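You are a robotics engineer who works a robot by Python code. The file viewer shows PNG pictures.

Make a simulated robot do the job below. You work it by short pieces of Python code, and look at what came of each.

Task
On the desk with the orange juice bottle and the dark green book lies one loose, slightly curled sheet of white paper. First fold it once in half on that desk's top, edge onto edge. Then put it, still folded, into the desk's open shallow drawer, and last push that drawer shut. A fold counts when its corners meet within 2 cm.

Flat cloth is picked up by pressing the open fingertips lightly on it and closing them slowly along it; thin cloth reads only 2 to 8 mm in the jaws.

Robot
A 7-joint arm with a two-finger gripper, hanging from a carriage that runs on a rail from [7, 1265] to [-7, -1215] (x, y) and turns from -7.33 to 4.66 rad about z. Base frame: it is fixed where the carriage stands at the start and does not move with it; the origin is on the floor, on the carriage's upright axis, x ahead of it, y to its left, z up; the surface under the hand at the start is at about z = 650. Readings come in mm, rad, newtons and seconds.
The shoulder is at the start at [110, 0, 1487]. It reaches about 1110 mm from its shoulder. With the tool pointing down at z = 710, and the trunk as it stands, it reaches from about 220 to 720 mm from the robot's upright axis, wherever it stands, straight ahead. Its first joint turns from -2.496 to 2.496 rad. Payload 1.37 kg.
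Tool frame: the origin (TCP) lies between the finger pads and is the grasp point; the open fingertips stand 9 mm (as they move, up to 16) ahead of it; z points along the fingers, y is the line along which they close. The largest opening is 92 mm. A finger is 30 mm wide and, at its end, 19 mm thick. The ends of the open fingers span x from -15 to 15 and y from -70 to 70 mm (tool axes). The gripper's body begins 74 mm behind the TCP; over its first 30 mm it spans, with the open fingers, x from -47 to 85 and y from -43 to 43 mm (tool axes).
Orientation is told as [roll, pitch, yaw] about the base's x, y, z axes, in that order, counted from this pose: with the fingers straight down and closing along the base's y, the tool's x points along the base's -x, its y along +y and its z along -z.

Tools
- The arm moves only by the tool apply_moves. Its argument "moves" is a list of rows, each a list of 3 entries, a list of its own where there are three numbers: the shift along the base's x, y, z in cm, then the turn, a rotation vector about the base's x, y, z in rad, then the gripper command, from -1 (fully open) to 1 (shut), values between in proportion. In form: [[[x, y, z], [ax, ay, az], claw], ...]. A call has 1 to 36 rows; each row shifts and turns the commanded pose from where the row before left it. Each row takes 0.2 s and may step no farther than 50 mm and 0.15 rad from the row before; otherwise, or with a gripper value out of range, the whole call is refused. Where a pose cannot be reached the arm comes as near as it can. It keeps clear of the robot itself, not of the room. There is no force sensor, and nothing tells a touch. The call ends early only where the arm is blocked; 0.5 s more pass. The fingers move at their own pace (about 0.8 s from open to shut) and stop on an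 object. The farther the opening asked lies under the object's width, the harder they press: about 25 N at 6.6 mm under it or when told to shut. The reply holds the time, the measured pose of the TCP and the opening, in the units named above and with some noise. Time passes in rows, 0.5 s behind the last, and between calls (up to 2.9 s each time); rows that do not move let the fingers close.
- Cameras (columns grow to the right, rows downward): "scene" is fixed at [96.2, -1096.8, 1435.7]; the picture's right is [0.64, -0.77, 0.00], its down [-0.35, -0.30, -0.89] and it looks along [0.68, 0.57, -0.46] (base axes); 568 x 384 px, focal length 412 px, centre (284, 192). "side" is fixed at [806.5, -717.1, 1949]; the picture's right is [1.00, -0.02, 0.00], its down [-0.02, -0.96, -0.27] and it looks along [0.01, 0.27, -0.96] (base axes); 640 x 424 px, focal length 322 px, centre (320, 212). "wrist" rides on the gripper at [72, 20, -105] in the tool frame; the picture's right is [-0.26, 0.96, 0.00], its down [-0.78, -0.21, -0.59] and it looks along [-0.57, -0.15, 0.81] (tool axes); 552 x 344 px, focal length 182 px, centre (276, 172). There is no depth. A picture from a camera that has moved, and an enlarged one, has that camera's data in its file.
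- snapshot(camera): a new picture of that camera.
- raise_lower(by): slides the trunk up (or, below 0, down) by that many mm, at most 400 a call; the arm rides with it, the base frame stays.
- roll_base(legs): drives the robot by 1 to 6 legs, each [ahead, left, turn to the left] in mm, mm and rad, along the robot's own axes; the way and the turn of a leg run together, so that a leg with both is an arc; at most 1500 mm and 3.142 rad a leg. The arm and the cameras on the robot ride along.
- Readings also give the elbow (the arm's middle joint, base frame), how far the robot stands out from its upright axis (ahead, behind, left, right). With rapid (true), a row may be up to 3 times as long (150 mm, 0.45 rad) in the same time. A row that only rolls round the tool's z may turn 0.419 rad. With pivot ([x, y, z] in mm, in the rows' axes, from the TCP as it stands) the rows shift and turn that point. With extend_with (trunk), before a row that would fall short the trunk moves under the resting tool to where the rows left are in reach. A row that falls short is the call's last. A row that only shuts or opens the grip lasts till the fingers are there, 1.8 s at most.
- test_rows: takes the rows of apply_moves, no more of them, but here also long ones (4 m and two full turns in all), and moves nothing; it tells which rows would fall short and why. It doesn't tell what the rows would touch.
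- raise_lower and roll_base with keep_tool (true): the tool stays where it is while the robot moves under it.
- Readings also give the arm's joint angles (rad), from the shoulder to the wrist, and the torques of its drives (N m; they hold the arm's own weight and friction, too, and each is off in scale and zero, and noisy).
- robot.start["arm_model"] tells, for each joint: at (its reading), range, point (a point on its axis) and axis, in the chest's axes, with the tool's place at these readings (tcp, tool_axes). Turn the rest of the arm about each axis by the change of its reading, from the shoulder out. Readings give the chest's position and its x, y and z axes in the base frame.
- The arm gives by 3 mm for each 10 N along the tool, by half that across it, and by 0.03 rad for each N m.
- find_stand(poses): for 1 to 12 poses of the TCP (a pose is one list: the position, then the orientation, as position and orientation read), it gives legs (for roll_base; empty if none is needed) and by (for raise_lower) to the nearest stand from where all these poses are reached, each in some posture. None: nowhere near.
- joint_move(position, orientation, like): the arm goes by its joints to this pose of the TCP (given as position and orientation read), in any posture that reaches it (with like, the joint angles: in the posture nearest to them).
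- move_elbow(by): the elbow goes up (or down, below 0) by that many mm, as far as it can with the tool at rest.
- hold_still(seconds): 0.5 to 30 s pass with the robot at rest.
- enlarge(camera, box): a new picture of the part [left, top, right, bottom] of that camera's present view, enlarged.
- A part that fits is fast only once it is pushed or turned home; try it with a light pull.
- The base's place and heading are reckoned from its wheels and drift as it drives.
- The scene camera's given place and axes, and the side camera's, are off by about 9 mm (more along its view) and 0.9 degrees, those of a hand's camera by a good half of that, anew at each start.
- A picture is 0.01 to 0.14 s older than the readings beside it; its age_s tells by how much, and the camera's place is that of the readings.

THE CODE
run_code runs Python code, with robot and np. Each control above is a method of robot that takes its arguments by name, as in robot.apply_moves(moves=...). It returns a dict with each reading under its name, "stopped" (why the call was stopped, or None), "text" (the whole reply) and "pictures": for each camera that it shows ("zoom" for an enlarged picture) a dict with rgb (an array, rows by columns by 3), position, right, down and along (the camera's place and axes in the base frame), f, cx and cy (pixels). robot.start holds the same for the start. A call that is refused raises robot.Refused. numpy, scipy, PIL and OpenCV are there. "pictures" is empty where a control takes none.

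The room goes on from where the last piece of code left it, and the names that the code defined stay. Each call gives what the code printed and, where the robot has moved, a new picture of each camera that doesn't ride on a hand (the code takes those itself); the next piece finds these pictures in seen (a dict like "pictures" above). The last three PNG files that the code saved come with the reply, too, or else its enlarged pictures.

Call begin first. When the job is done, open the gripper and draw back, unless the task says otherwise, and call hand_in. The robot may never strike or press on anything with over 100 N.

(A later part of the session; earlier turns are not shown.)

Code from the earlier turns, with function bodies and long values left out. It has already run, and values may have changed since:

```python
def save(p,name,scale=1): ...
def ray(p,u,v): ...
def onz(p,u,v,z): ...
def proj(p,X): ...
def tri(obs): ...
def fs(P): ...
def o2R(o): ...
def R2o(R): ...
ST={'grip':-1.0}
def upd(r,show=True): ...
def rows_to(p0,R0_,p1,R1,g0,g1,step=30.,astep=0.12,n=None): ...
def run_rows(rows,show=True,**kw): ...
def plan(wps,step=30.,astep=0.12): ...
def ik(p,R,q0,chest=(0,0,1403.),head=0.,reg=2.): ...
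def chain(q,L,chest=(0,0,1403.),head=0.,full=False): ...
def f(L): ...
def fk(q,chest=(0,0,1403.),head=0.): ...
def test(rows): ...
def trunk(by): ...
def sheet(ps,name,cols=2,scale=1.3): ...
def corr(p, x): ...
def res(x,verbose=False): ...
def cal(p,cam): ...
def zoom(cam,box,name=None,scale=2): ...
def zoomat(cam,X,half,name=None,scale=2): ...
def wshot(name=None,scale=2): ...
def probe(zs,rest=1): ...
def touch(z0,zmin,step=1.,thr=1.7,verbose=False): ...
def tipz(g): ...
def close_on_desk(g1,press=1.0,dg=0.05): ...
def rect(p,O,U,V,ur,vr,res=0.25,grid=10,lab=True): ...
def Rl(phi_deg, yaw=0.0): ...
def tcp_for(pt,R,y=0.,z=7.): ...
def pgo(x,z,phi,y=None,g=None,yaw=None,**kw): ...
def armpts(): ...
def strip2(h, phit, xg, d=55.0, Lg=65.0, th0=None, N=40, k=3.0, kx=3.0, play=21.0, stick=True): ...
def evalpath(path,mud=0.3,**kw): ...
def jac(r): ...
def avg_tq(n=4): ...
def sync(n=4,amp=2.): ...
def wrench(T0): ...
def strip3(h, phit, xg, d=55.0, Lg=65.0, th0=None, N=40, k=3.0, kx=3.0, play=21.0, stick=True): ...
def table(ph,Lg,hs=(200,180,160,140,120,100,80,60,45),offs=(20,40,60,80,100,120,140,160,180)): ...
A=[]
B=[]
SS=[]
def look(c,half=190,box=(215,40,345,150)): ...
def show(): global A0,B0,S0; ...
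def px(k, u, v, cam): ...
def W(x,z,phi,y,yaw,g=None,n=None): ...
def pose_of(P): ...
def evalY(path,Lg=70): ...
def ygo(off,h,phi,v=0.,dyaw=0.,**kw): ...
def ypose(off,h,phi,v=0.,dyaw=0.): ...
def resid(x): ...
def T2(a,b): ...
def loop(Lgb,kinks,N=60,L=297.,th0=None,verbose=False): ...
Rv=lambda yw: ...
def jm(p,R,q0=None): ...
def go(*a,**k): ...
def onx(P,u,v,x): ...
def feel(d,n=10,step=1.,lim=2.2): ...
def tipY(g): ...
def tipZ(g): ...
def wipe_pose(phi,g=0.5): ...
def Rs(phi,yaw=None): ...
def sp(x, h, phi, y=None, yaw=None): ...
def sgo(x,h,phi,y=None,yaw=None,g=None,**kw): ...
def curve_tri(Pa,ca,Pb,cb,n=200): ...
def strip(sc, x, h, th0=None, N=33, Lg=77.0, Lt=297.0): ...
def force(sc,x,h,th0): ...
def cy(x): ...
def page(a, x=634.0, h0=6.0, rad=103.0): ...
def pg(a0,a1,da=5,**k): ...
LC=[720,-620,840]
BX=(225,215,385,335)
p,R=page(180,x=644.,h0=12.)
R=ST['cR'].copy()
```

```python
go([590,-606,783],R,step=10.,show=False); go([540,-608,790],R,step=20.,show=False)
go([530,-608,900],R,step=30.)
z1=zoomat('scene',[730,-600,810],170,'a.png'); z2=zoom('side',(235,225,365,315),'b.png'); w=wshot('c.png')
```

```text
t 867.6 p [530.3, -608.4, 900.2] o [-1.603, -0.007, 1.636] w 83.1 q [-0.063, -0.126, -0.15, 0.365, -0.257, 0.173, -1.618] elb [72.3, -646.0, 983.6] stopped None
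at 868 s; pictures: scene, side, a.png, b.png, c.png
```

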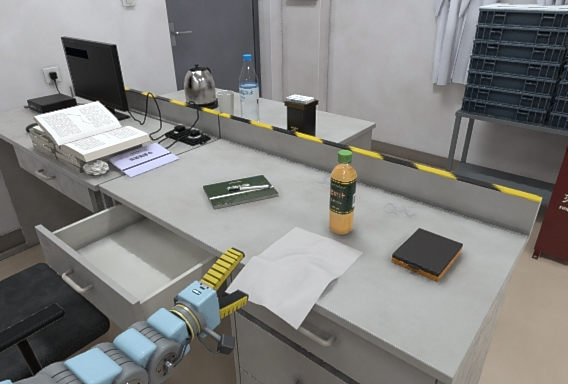

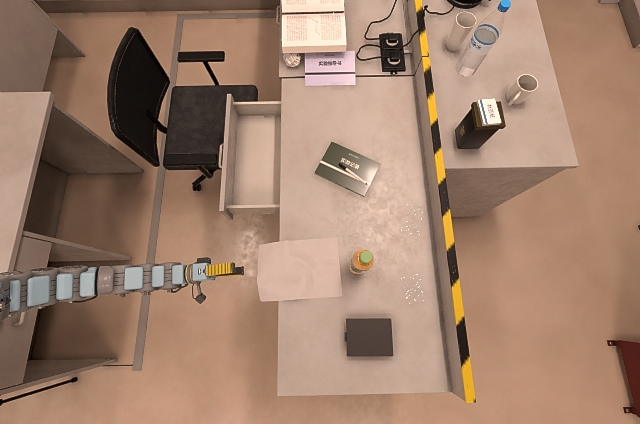

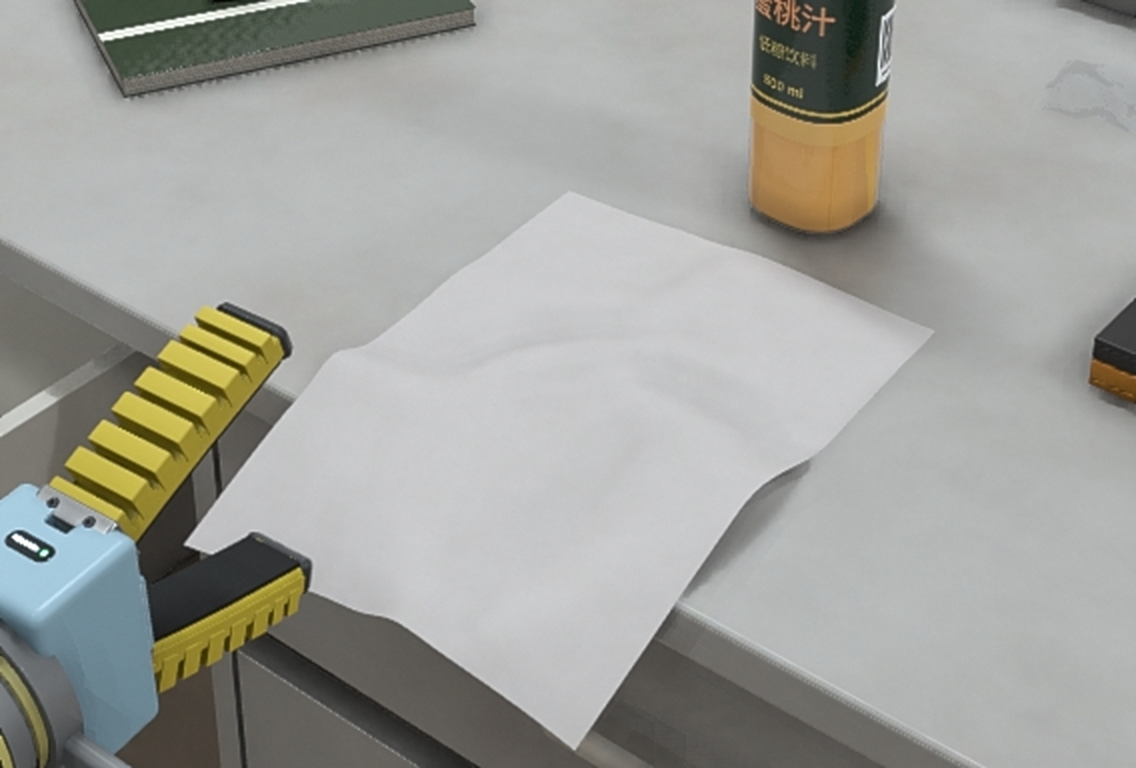

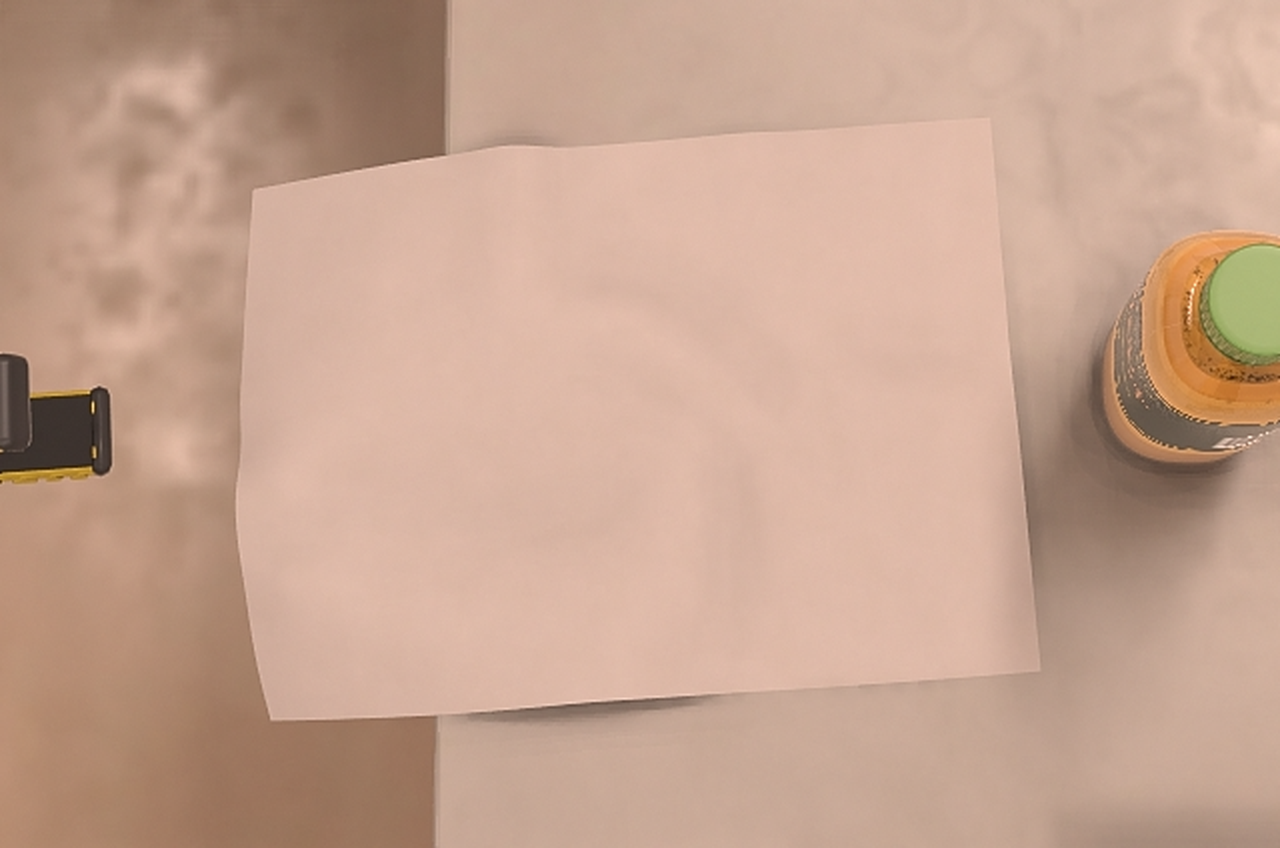

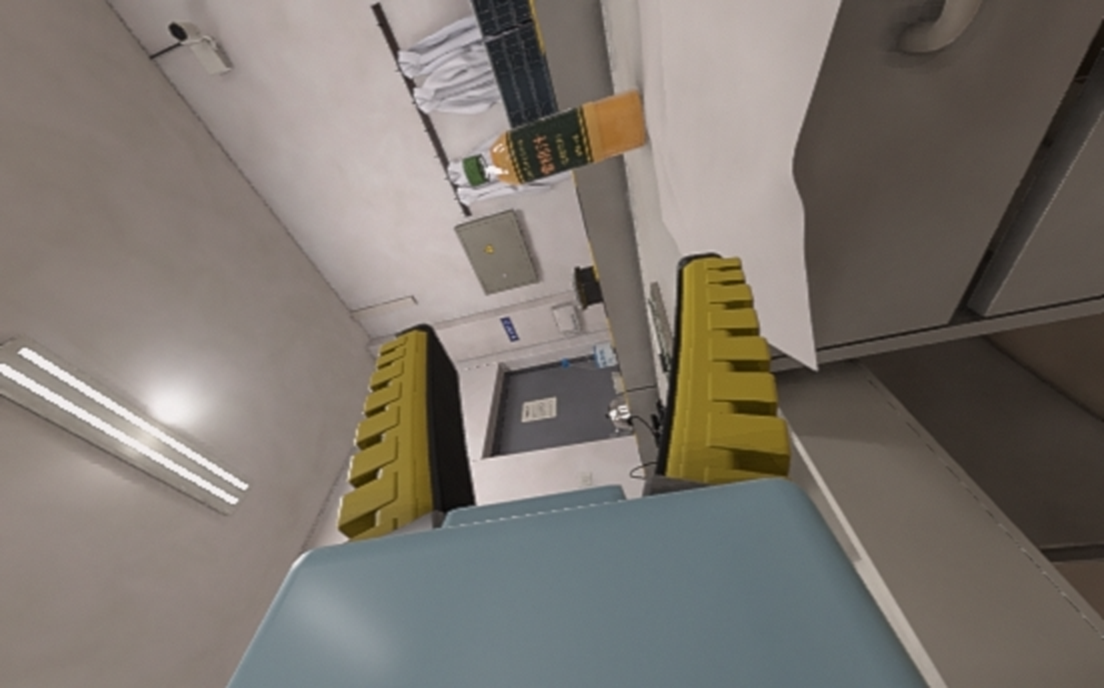

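```python
C4=[T2((570,191),(990,118)),T2((935,331),(1041,671)),T2((577,750),(271,720)),T2((185,543),(253,189))]
for c in C4: print(c)
C4=np.array([c[0] for c in C4]); print(C4.mean(0))
EL=curve_tri(z1,[(185,543),(260,445),(335,353),(365,346),(410,312),(455,273),(570,191)],z2,[(253,189),(330,173),(420,158),(505,145),(560,148),(660,140),(745,132),(870,125),(990,118)]); print(EL.round(1))
ER=curve_tri(z1,[(577,750),(680,598),(755,492),(785,470),(810,459),(870,395),(935,331)],z2,[(271,720),(350,718),(440,715),(540,708),(620,700),(700,694),(800,688),(920,680),(1041,671)]); print(ER.round(1))
for E in (EL,ER):
    s=np.r_[0,np.cumsum(np.linalg.norm(np.diff(E[:,:3],axis=0),axis=1))]; print(s.round(1),[np.interp(s[-1]/2,s,E[:,i]).round(1) for i in range(3)])
r=robot.roll_base(legs=[[0,115,0]]); upd(r); print(r['robot x, y, heading'])
ST['cp']=ST['p'].copy(); ST['cR']=ST['R'].copy()
go([560,-560,980],ST['cR'],step=30.,show=False)
jm([690,-600,960],Rl(20,0.06),[0,0.2,0,0.4,0,-0.55,1.57])
```

```text
(array([ 869. , -492.8,  798.5]), array([0.4, 0.4]))
(array([ 879.5, -699.7,  798.3]), array([0.3, 0.3]))
(array([ 592.2, -710.2,  772.5]), array([0.8, 0.8]))
(array([ 580. , -508.5,  772.2]), array([0.4, 0.4]))
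[ 730.175 -602.8    785.375]
[[ 580.  -508.5  772.2    0.8]
 [ 611.  -503.8  779.3    0.2]
 [ 647.8 -501.1  791.8    0.2]
 [ 682.1 -499.2  803.8    0. ]
 [ 702.8 -500.2  800.1    0. ]
 [ 741.3 -497.9  798.3    0.2]
 [ 774.  -495.5  799.4    0.4]
 [ 822.3 -494.   798.6    0.2]
 [ 868.8 -492.2  797.3    0.2]]
[[ 592.2 -710.2  772.5    1.6]
 [ 623.  -709.7  782.6    0.2]
 [ 658.3 -709.6  797.2    0.2]
 [ 696.  -708.1  808.1    0.2]
 [ 725.4 -706.1  811.3    0.2]
 [ 754.  -704.5  802.8    0. ]
 [ 790.5 -703.1  798.6    0.4]
 [ 834.6 -701.3  798.6    0.4]
 [ 879.4 -699.3  797.     0.2]]
[  0.   32.1  71.1 107.5 128.5 167.2 200.  248.3 294.8] [np.float64(721.6), np.float64(-499.1), np.float64(799.2)]
[  0.   32.4  70.6 109.9 139.5 169.4 206.2 250.3 295.2] [np.float64(733.1), np.float64(-705.7), np.float64(809.0)]
t 869.0 p [530.8, -495.5, 900.8] o [-1.605, -0.004, 1.637] w 83.1 q [-0.063, -0.126, -0.15, 0.365, -0.257, 0.173, -1.62] elb [71.3, -528.8, 981.7] stopped None
[-2.5, -602.7, -0.005]
like [ 0.    0.13  0.    0.47  0.03 -0.64  1.52] 0.0
t 875.0 p [689.5, -600.8, 960.9] o [0.349, 0.002, -1.511] w 83.1 q [0.014, 0.129, -0.014, 0.469, 0.0, -0.639, 1.497] elb [391.6, -602.2, 1112.5] stopped None
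at 875 s; pictures: scene, side
```

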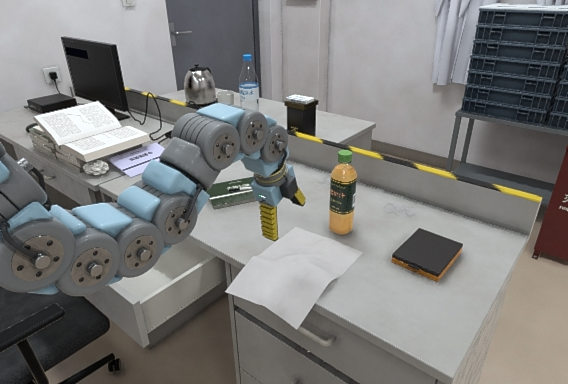

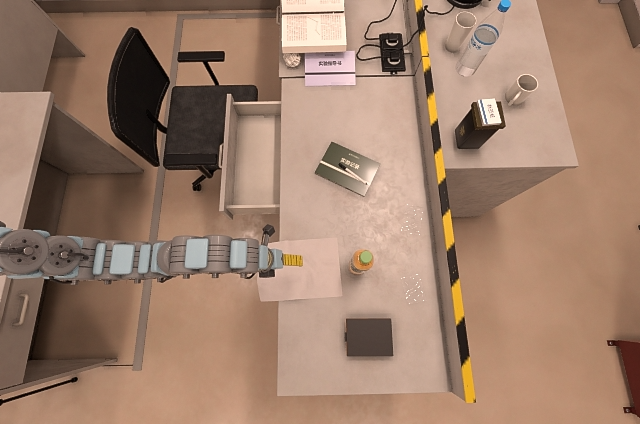

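```python
YS=0.055; MC=np.array([727.3,-602.4])
trunk(-100); sync()
go([MC[0],MC[1],900],Rv(YS),-0.2,step=20.)
jm([MC[0],MC[1],870],Rv(YS),[0,0.35,0,0.2,0,-0.6,1.57]); sync()
go([MC[0],MC[1],835],Rv(YS),step=12.)
z1=zoomat('scene',[730,-600,830],120,'a.png'); z2=zoom('side',(235,225,365,315),'b.png'); w=wshot('c.png')
for pt in ([-15,31.4,15],[-15,42.6,15],[-15,-31.4,15],[-15,-42.6,15]):
    X=ST['p']+ST['R']@np.array(pt); print(pt,X.round(1),(2*proj(z1,X)).round())
```

```text
t 876.4 p [689.6, -600.3, 961.1] o [0.349, 0.002, -1.511] w 83.1 q [0.012, 0.14, -0.014, 0.494, 0.0, -0.684, 1.499] elb [404.5, -600.9, 1090.8] stopped None
[-2.8, -602.3, 1441.0] [-358.0, 223.0]
sync [-0.175 -0.1   -1.15 ] [0.536 0.696 0.502] [-0.     0.001  0.   ]
t 879.9 p [726.6, -603.3, 900.7] o [0.0, 0.001, -1.518] w 55.7 q [0.009, 0.267, -0.012, 0.29, -0.019, -0.654, 1.511] elb [503.0, -601.4, 1134.3] stopped None
like [-0.01  0.27  0.    0.26  0.   -0.62  1.52] 0.0
t 880.7 p [728.4, -602.9, 870.2] o [-0.002, 0.001, -1.518] w 55.7 q [0.012, 0.269, -0.012, 0.26, -0.019, -0.616, 1.513] elb [499.2, -604.4, 1125.2] stopped None
sync [-1.55   1.    -0.275] [0.15  0.552 0.567] [ 0.    -0.001 -0.   ]
t 884.0 p [727.6, -604.2, 835.8] o [-0.003, 0.0, -1.516] w 55.7 q [0.014, 0.274, -0.012, 0.222, -0.017, -0.571, 1.513] elb [500.2, -602.3, 1116.7] stopped None
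[-15, 31.4, 15] [ 759.7 -617.5  820.7] [669. 384.]
[-15, 42.6, 15] [ 770.9 -616.8  820.7] [688. 367.]
[-15, -31.4, 15] [ 697.  -620.9  820.9] [556. 486.]
[-15, -42.6, 15] [ 685.8 -621.5  820.9] [535. 505.]
at 884 s; pictures: scene, side, a.png, b.png, c.png
```

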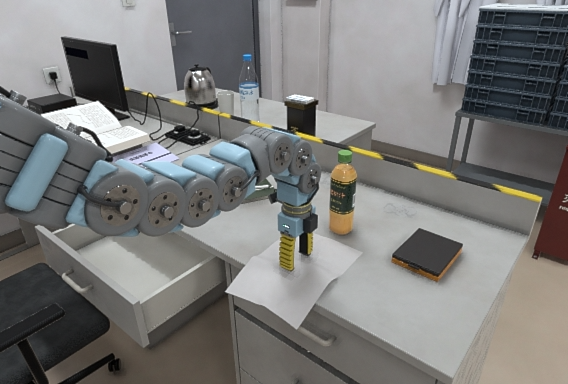

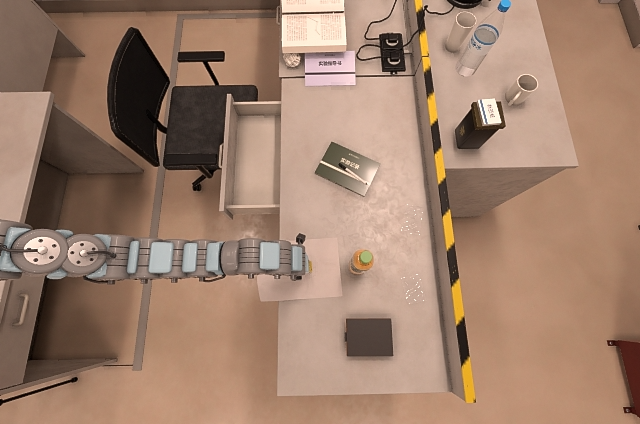

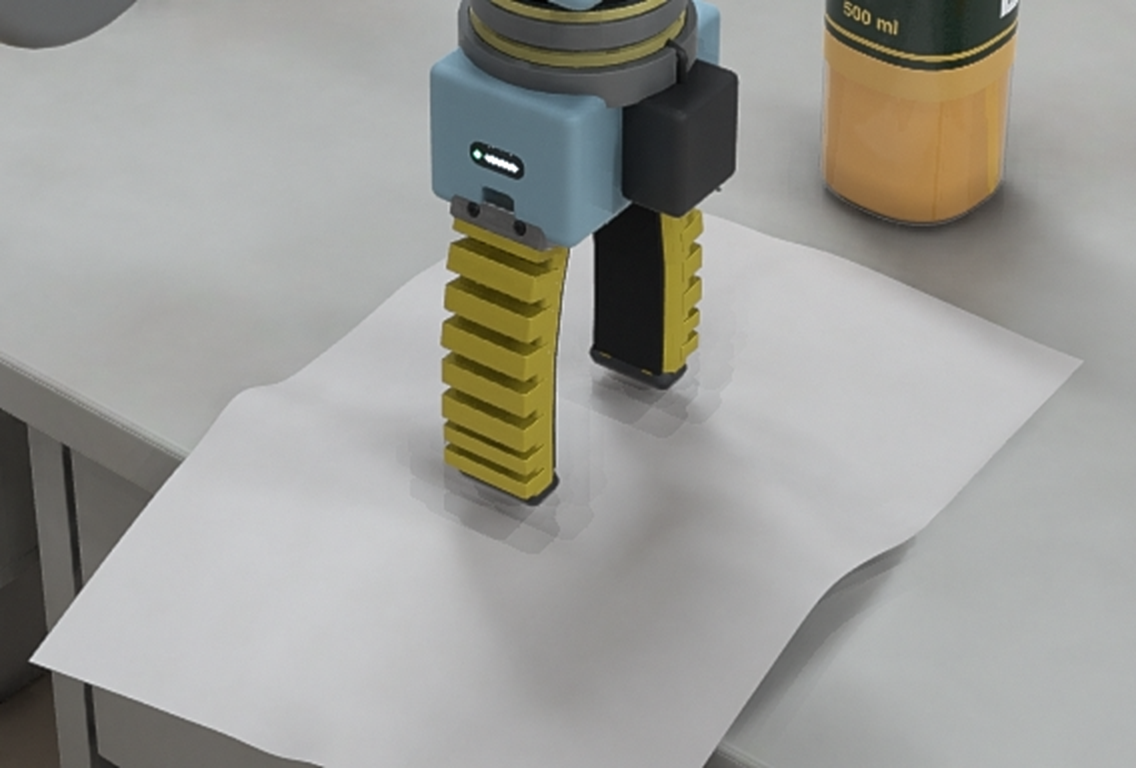

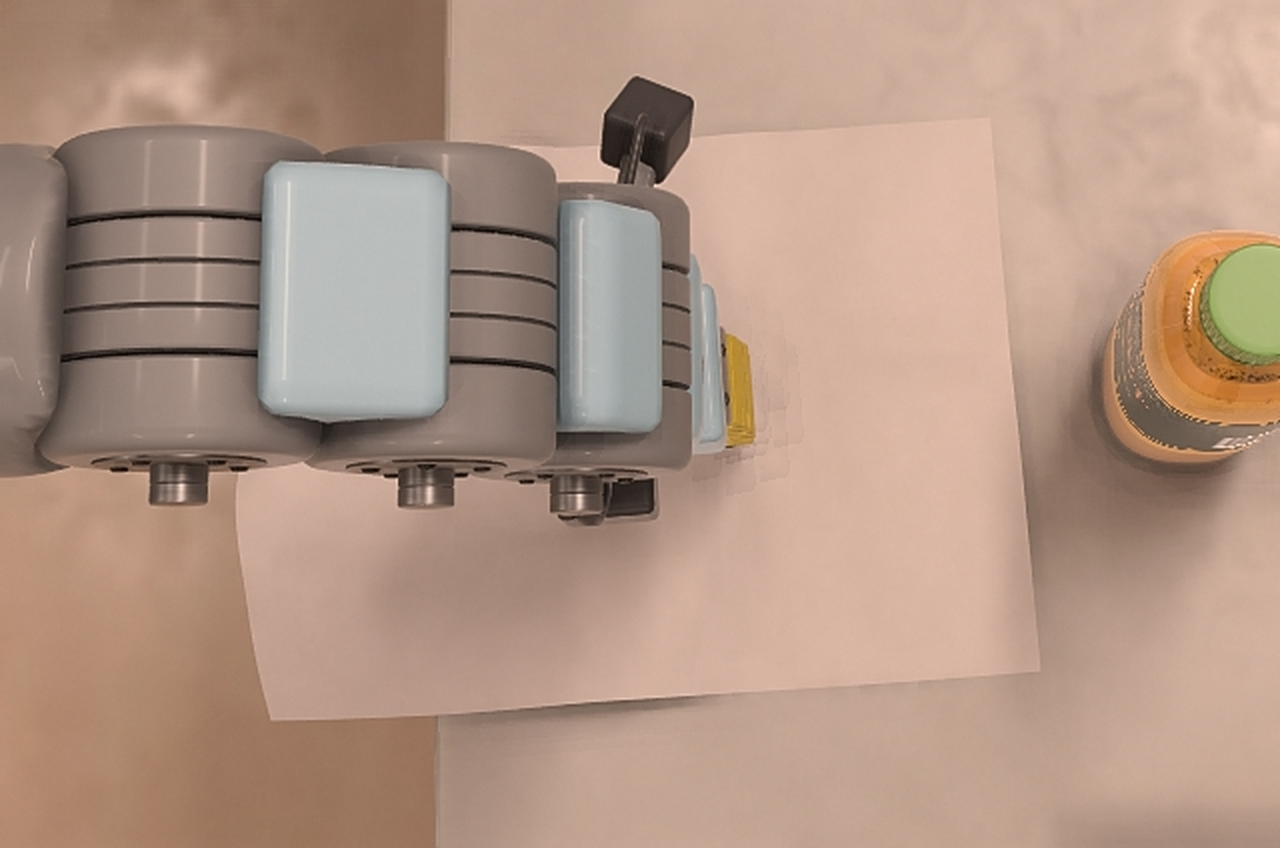

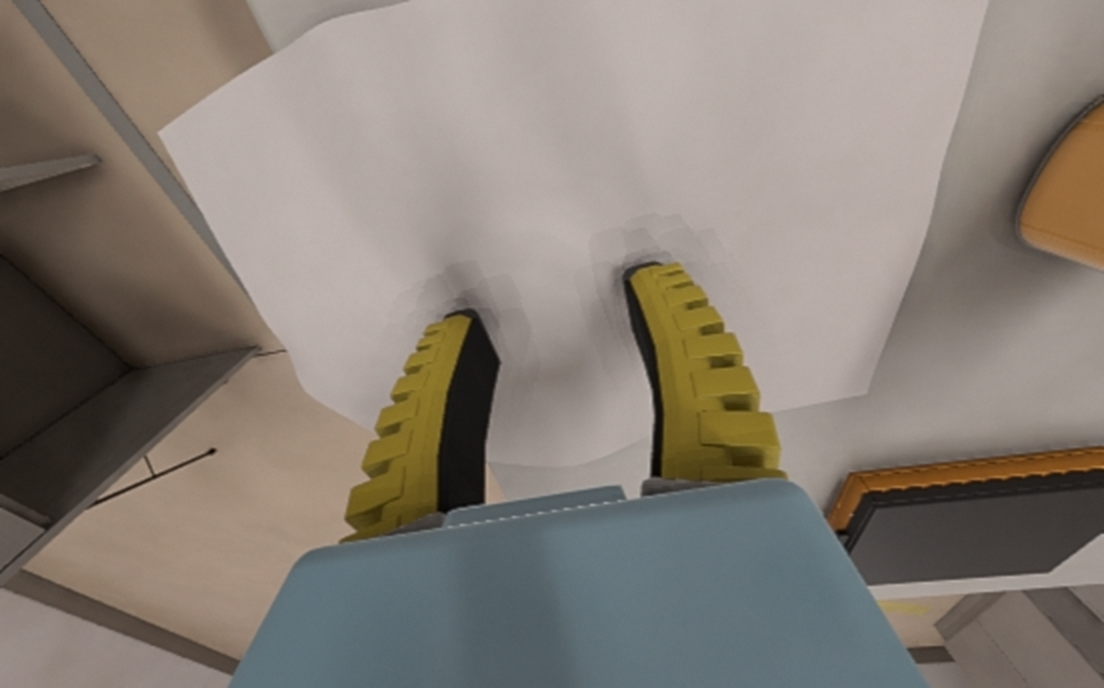

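```python
go([MC[0],MC[1],821],step=4.)
t0=np.array(ST['r']['joint torques'])
for z in (819,818,817,816,815,814):
    go([MC[0],MC[1],z],n=1,show=False,check=False); print(z,ST['p'],(np.array(ST['r']['joint torques'])-t0).round(2))
LC=[730,-600,830]; BX=(235,225,365,315)
z1=zoomat('scene',LC,150,'a.png'); z2=zoom('side',BX,'b.png'); w=wshot('c.png')
```

```text
t 885.1 p [726.2, -603.1, 820.9] o [-0.002, 0.0, -1.516] w 55.7 q [0.016, 0.276, -0.012, 0.206, -0.017, -0.55, 1.513] elb [501.9, -605.9, 1113.1] stopped None
819 [ 726.1 -605.2  818. ] [-0.24 -1.6  -0.04  0.17  0.02 -0.21  0.03]
818 [ 727.6 -602.6  817.9] [-0.42 -1.63  0.04 -0.26 -0.03 -0.01  0.04]
817 [ 727.2 -603.   817.5] [ 0.35 -2.73  0.45 -2.88 -0.02 -0.28 -0.01]
816 [ 727.5 -603.   817.4] [-0.09 -5.68  0.37 -1.88 -0.08 -0.12  0.08]
815 [ 727.3 -603.5  817.6] [-0.3  -8.29  0.04 -3.5  -0.08  0.38  0.06]
814 [ 727.8 -603.5  817.5] [ -0.26 -12.66   0.17  -6.74  -0.03   0.66   0.04]
at 889 s; pictures: scene, side, a.png, b.png, c.png
```

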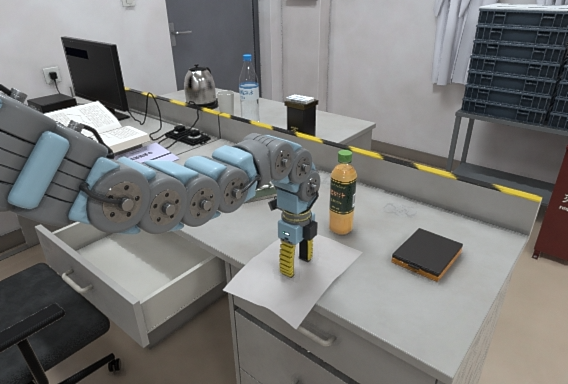

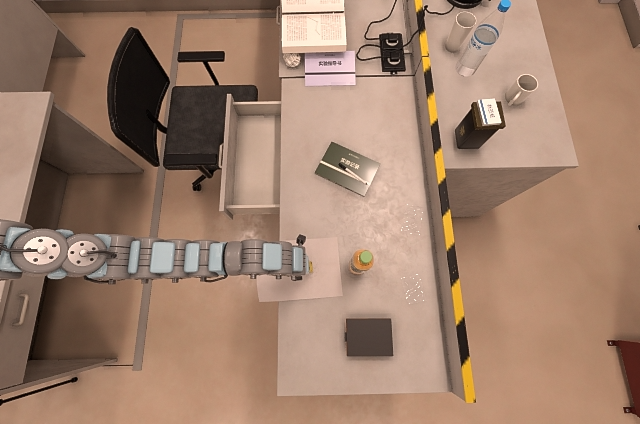

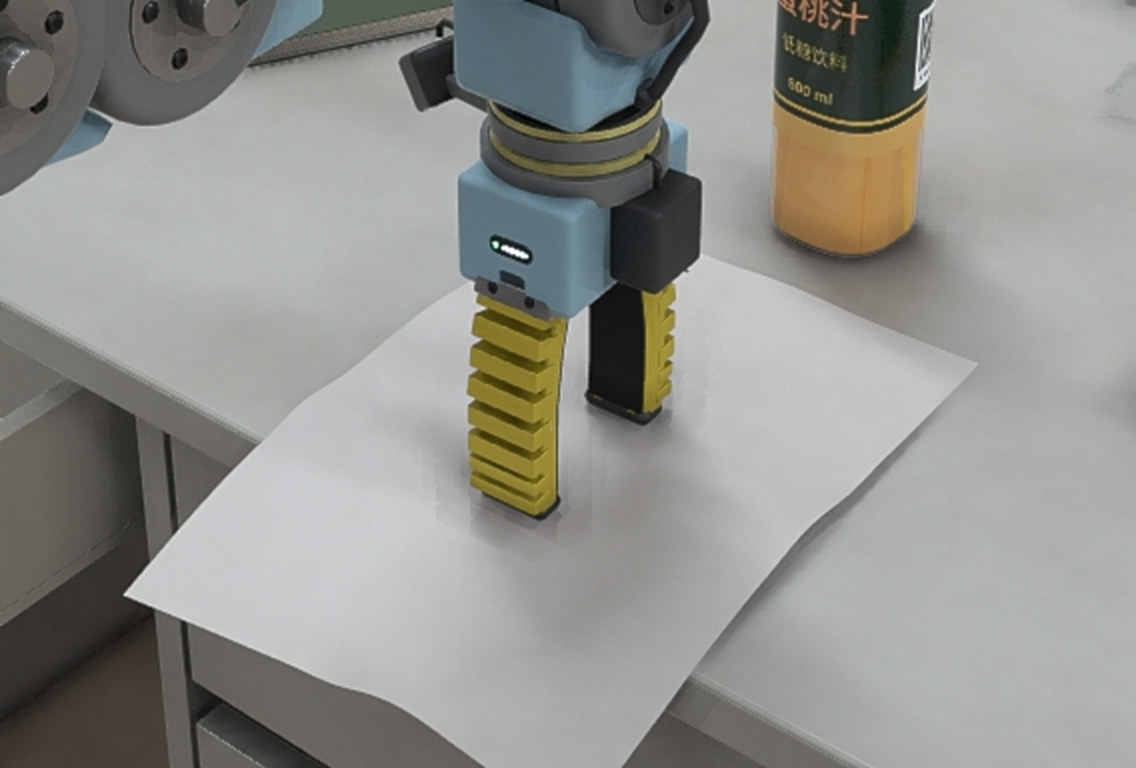

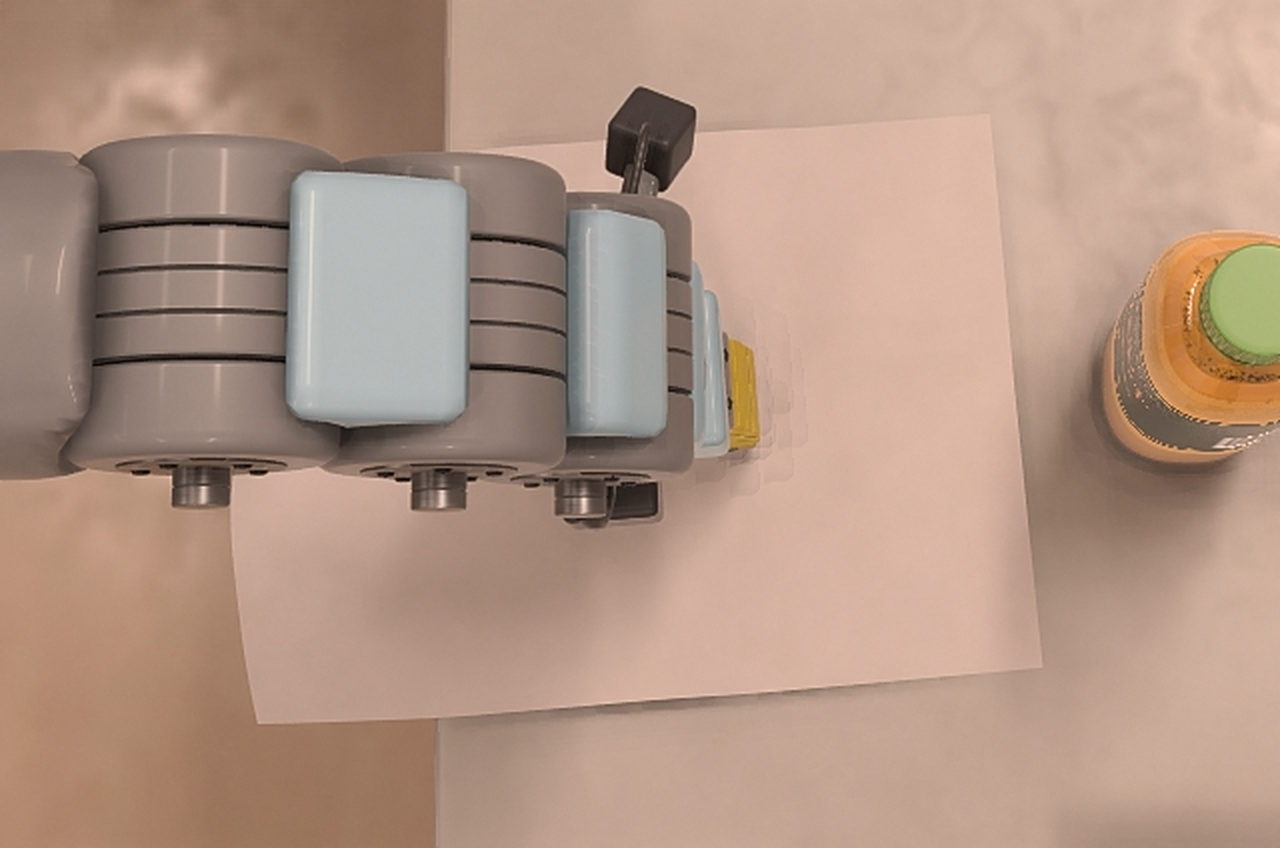

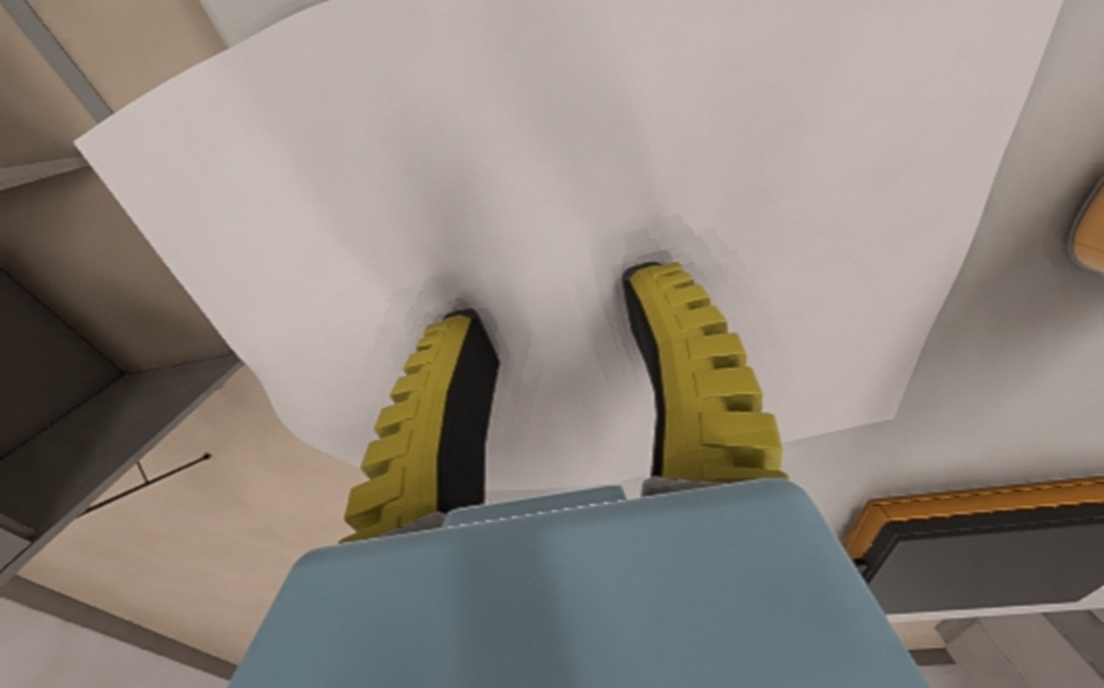

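```python
A.clear();B.clear();SS.clear()
go([MC[0],MC[1],815.6],n=1,show=False,check=False)
for g in (-0.12,-0.04,0.04,0.12):
    go([MC[0],MC[1],815.6],None,g,n=2,check=False); print((np.array(ST['r']['joint torques'])-t0).round(2)); look(LC,150,BX)
show()
```

```text
t 890.5 p [727.7, -603.4, 817.8] o [-0.001, -0.001, -1.517] w 51.1 q [0.014, 0.279, -0.012, 0.197, -0.017, -0.543, 1.515] elb [504.0, -605.6, 1111.7] stopped None
[ 0.14 -9.66  0.06 -6.72  0.1  -1.   -0.01]
t 891.8 p [727.6, -603.3, 818.0] o [0.001, -0.001, -1.517] w 48.3 q [0.014, 0.278, -0.012, 0.199, -0.019, -0.543, 1.517] elb [502.4, -604.6, 1114.5] stopped None
[-0.8  -9.47 -0.7  -4.8   0.14 -0.31  0.03]
t 894.6 p [728.5, -602.5, 817.4] o [0.003, -0.003, -1.518] w 44.6 q [0.012, 0.278, -0.012, 0.201, -0.021, -0.543, 1.517] elb [502.4, -604.6, 1114.5] stopped None
[ -0.16 -10.21   0.41  -5.47  -0.08  -0.9    0.  ]
t 895.6 p [728.3, -602.6, 817.4] o [0.003, 0.003, -1.518] w 40.7 q [0.016, 0.278, -0.012, 0.199, -0.016, -0.543, 1.515] elb [502.8, -604.1, 1113.2] stopped None
[  0.09 -10.12  -0.01  -5.18   0.06  -1.17  -0.03]
at 896 s; pictures: scene, side, a.png, b.png, c.png
```

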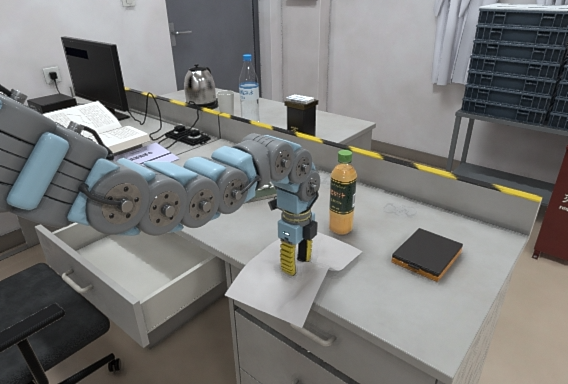

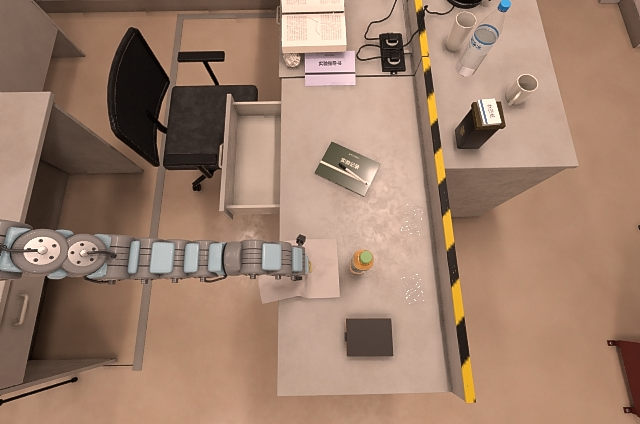

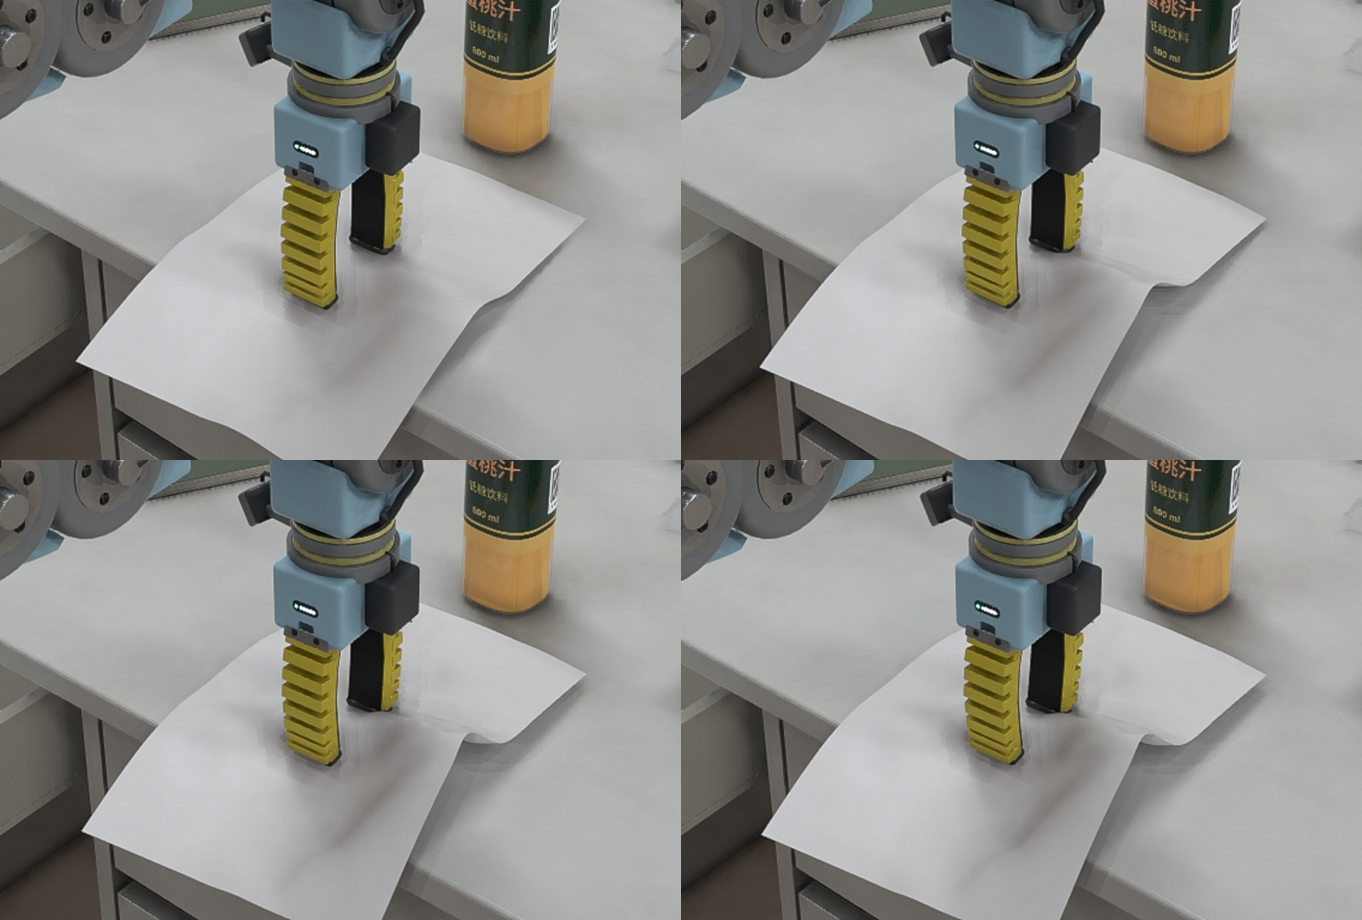

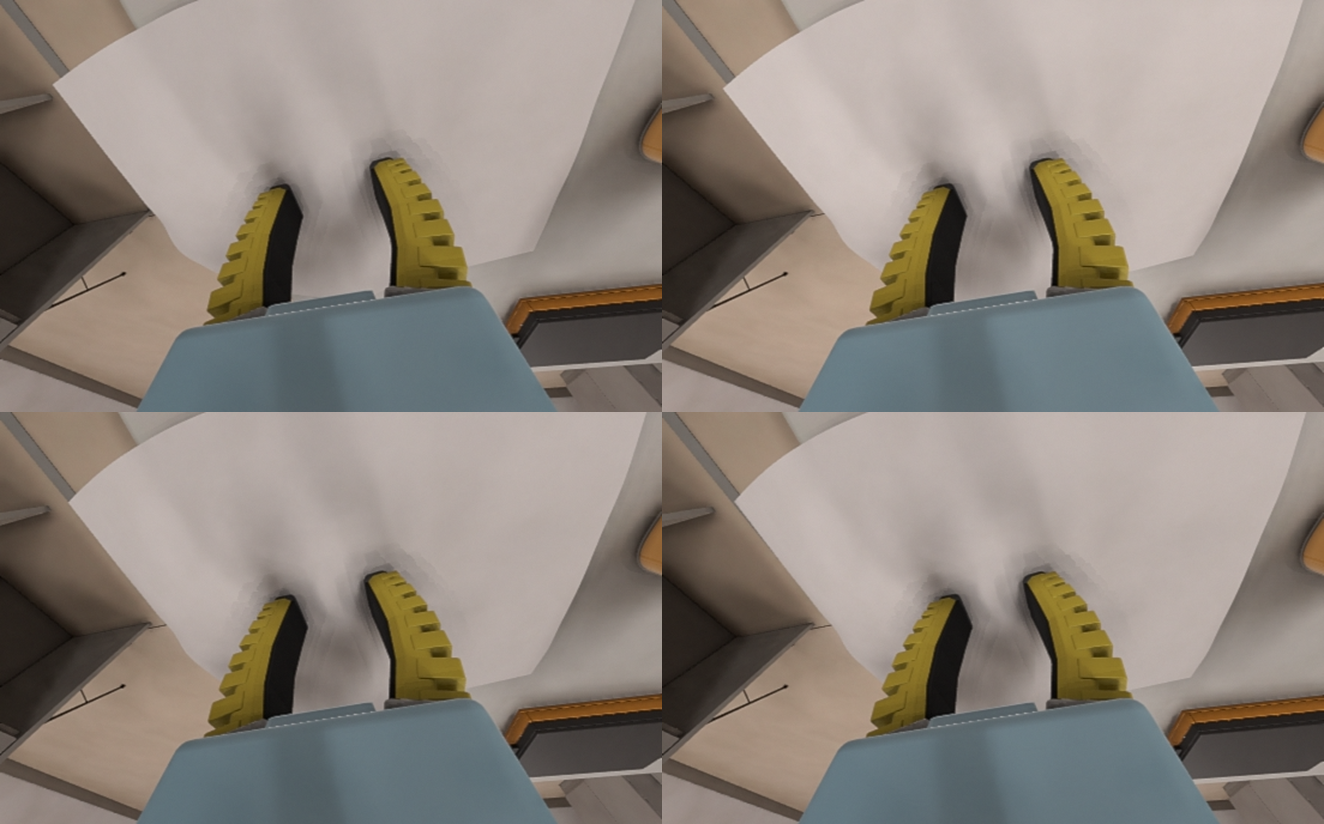

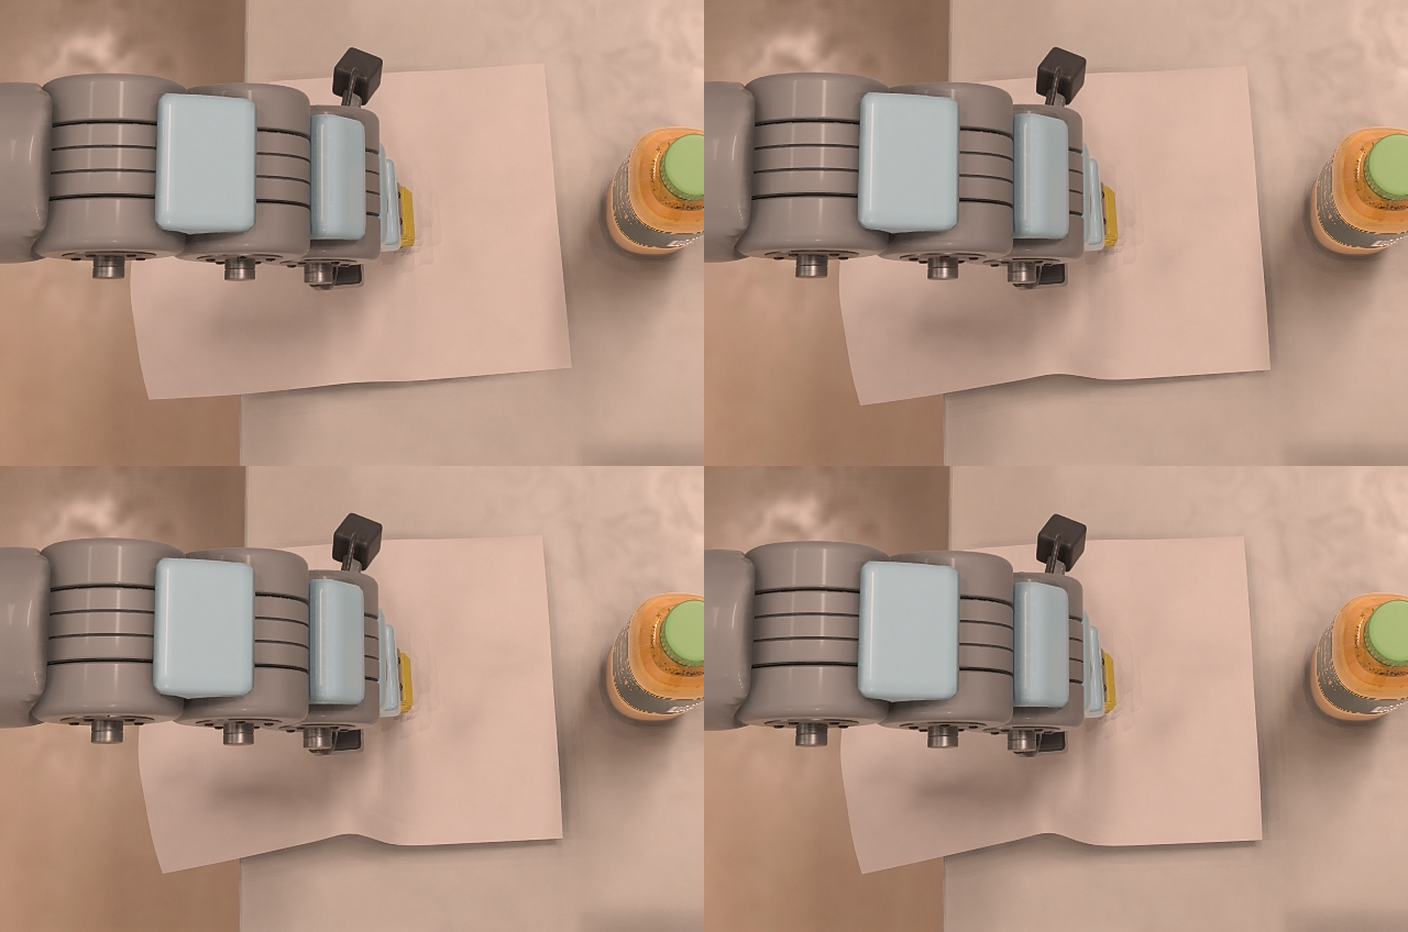

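```python
z1=zoomat('scene',LC,150,'a.png'); z2=zoom('side',BX,'b.png'); w=wshot('c.png')
```

```text
at 896 s; pictures: a.png, b.png, c.png
```

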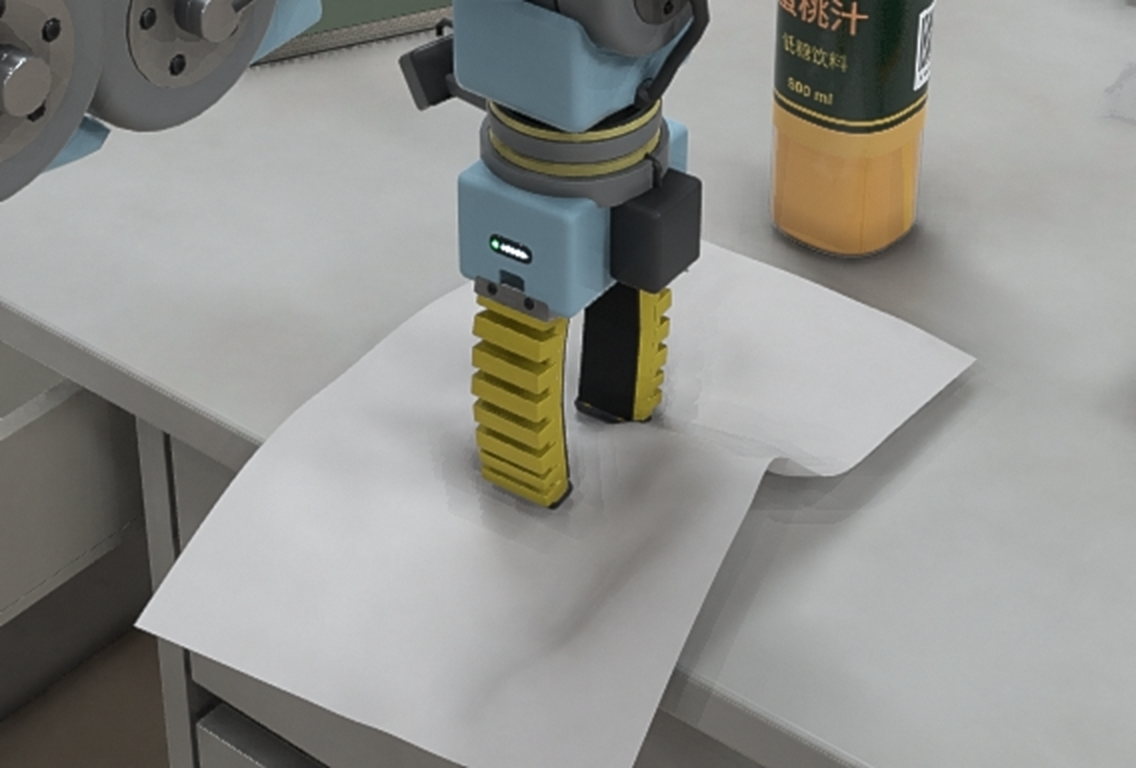

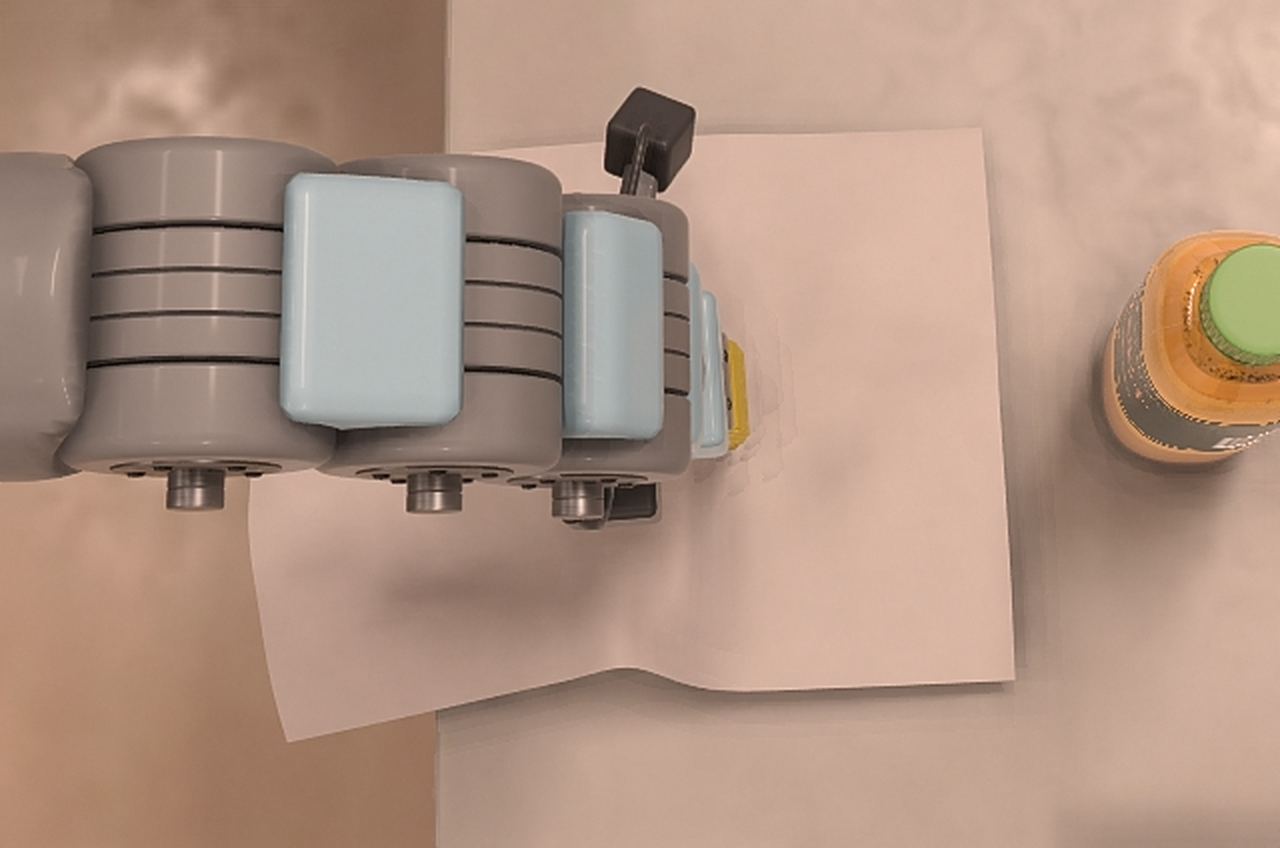

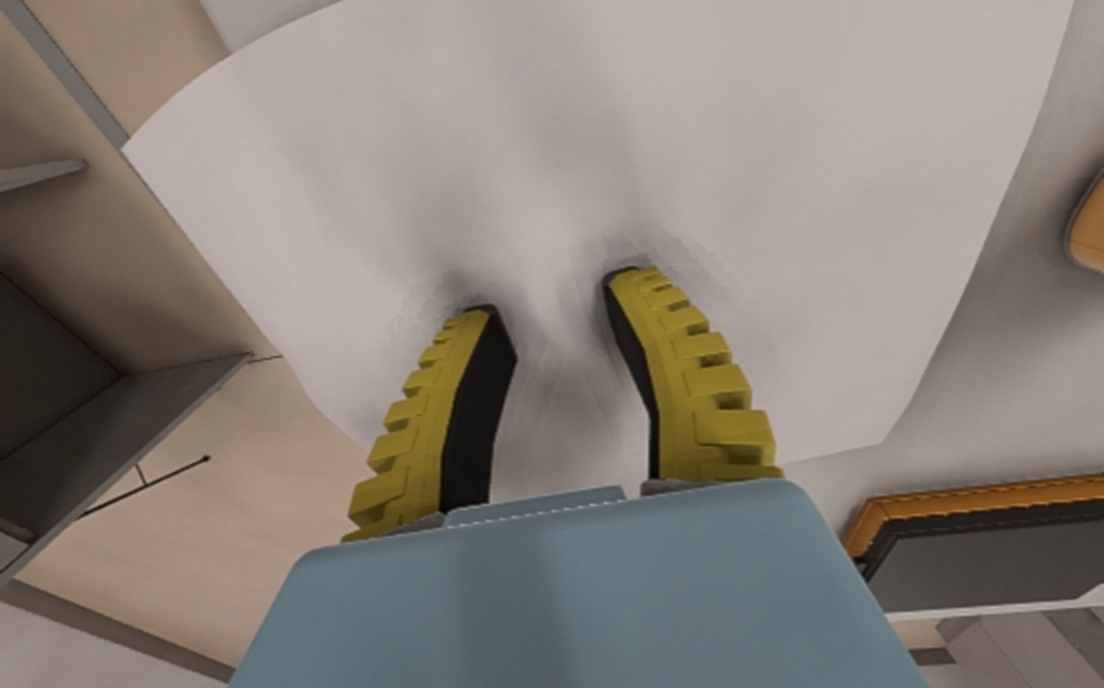

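```python
for g in (0.21,0.30,0.39,0.48):
    go([MC[0],MC[1],tipz(g)-0.2],None,g,n=2,check=False); print((np.array(ST['r']['joint torques'])-t0).round(2)); look(LC,150,BX)
show()
```

```text
t 897.0 p [728.4, -602.7, 817.4] o [0.005, 0.003, -1.516] w 37.2 q [0.016, 0.278, -0.012, 0.199, -0.016, -0.543, 1.513] elb [502.0, -603.8, 1112.5] stopped None
[ 0.55 -9.49  0.77 -4.97 -0.14 -0.34  0.  ]
t 899.5 p [728.3, -602.5, 817.5] o [0.003, 0.001, -1.516] w 33.1 q [0.016, 0.278, -0.012, 0.199, -0.017, -0.543, 1.515] elb [504.5, -604.8, 1110.7] stopped None
[-0.71 -9.03 -0.95 -4.73  0.22 -0.16  0.07]
t 900.5 p [728.5, -602.0, 817.4] o [0.0, 0.0, -1.513] w 28.9 q [0.014, 0.279, -0.012, 0.195, -0.017, -0.541, 1.513] elb [505.4, -603.5, 1113.9] stopped None
[ 0.   -8.41  0.39 -4.25 -0.03  0.31  0.07]
t 901.9 p [728.4, -602.7, 817.7] o [0.002, 0.0, -1.511] w 25.0 q [0.016, 0.279, -0.012, 0.197, -0.017, -0.541, 1.511] elb [502.8, -602.8, 1111.9] stopped None
[ 0.39 -8.98  0.99 -4.69 -0.19 -0.43  0.04]
at 902 s; pictures: scene, side, a.png, b.png, c.png
```

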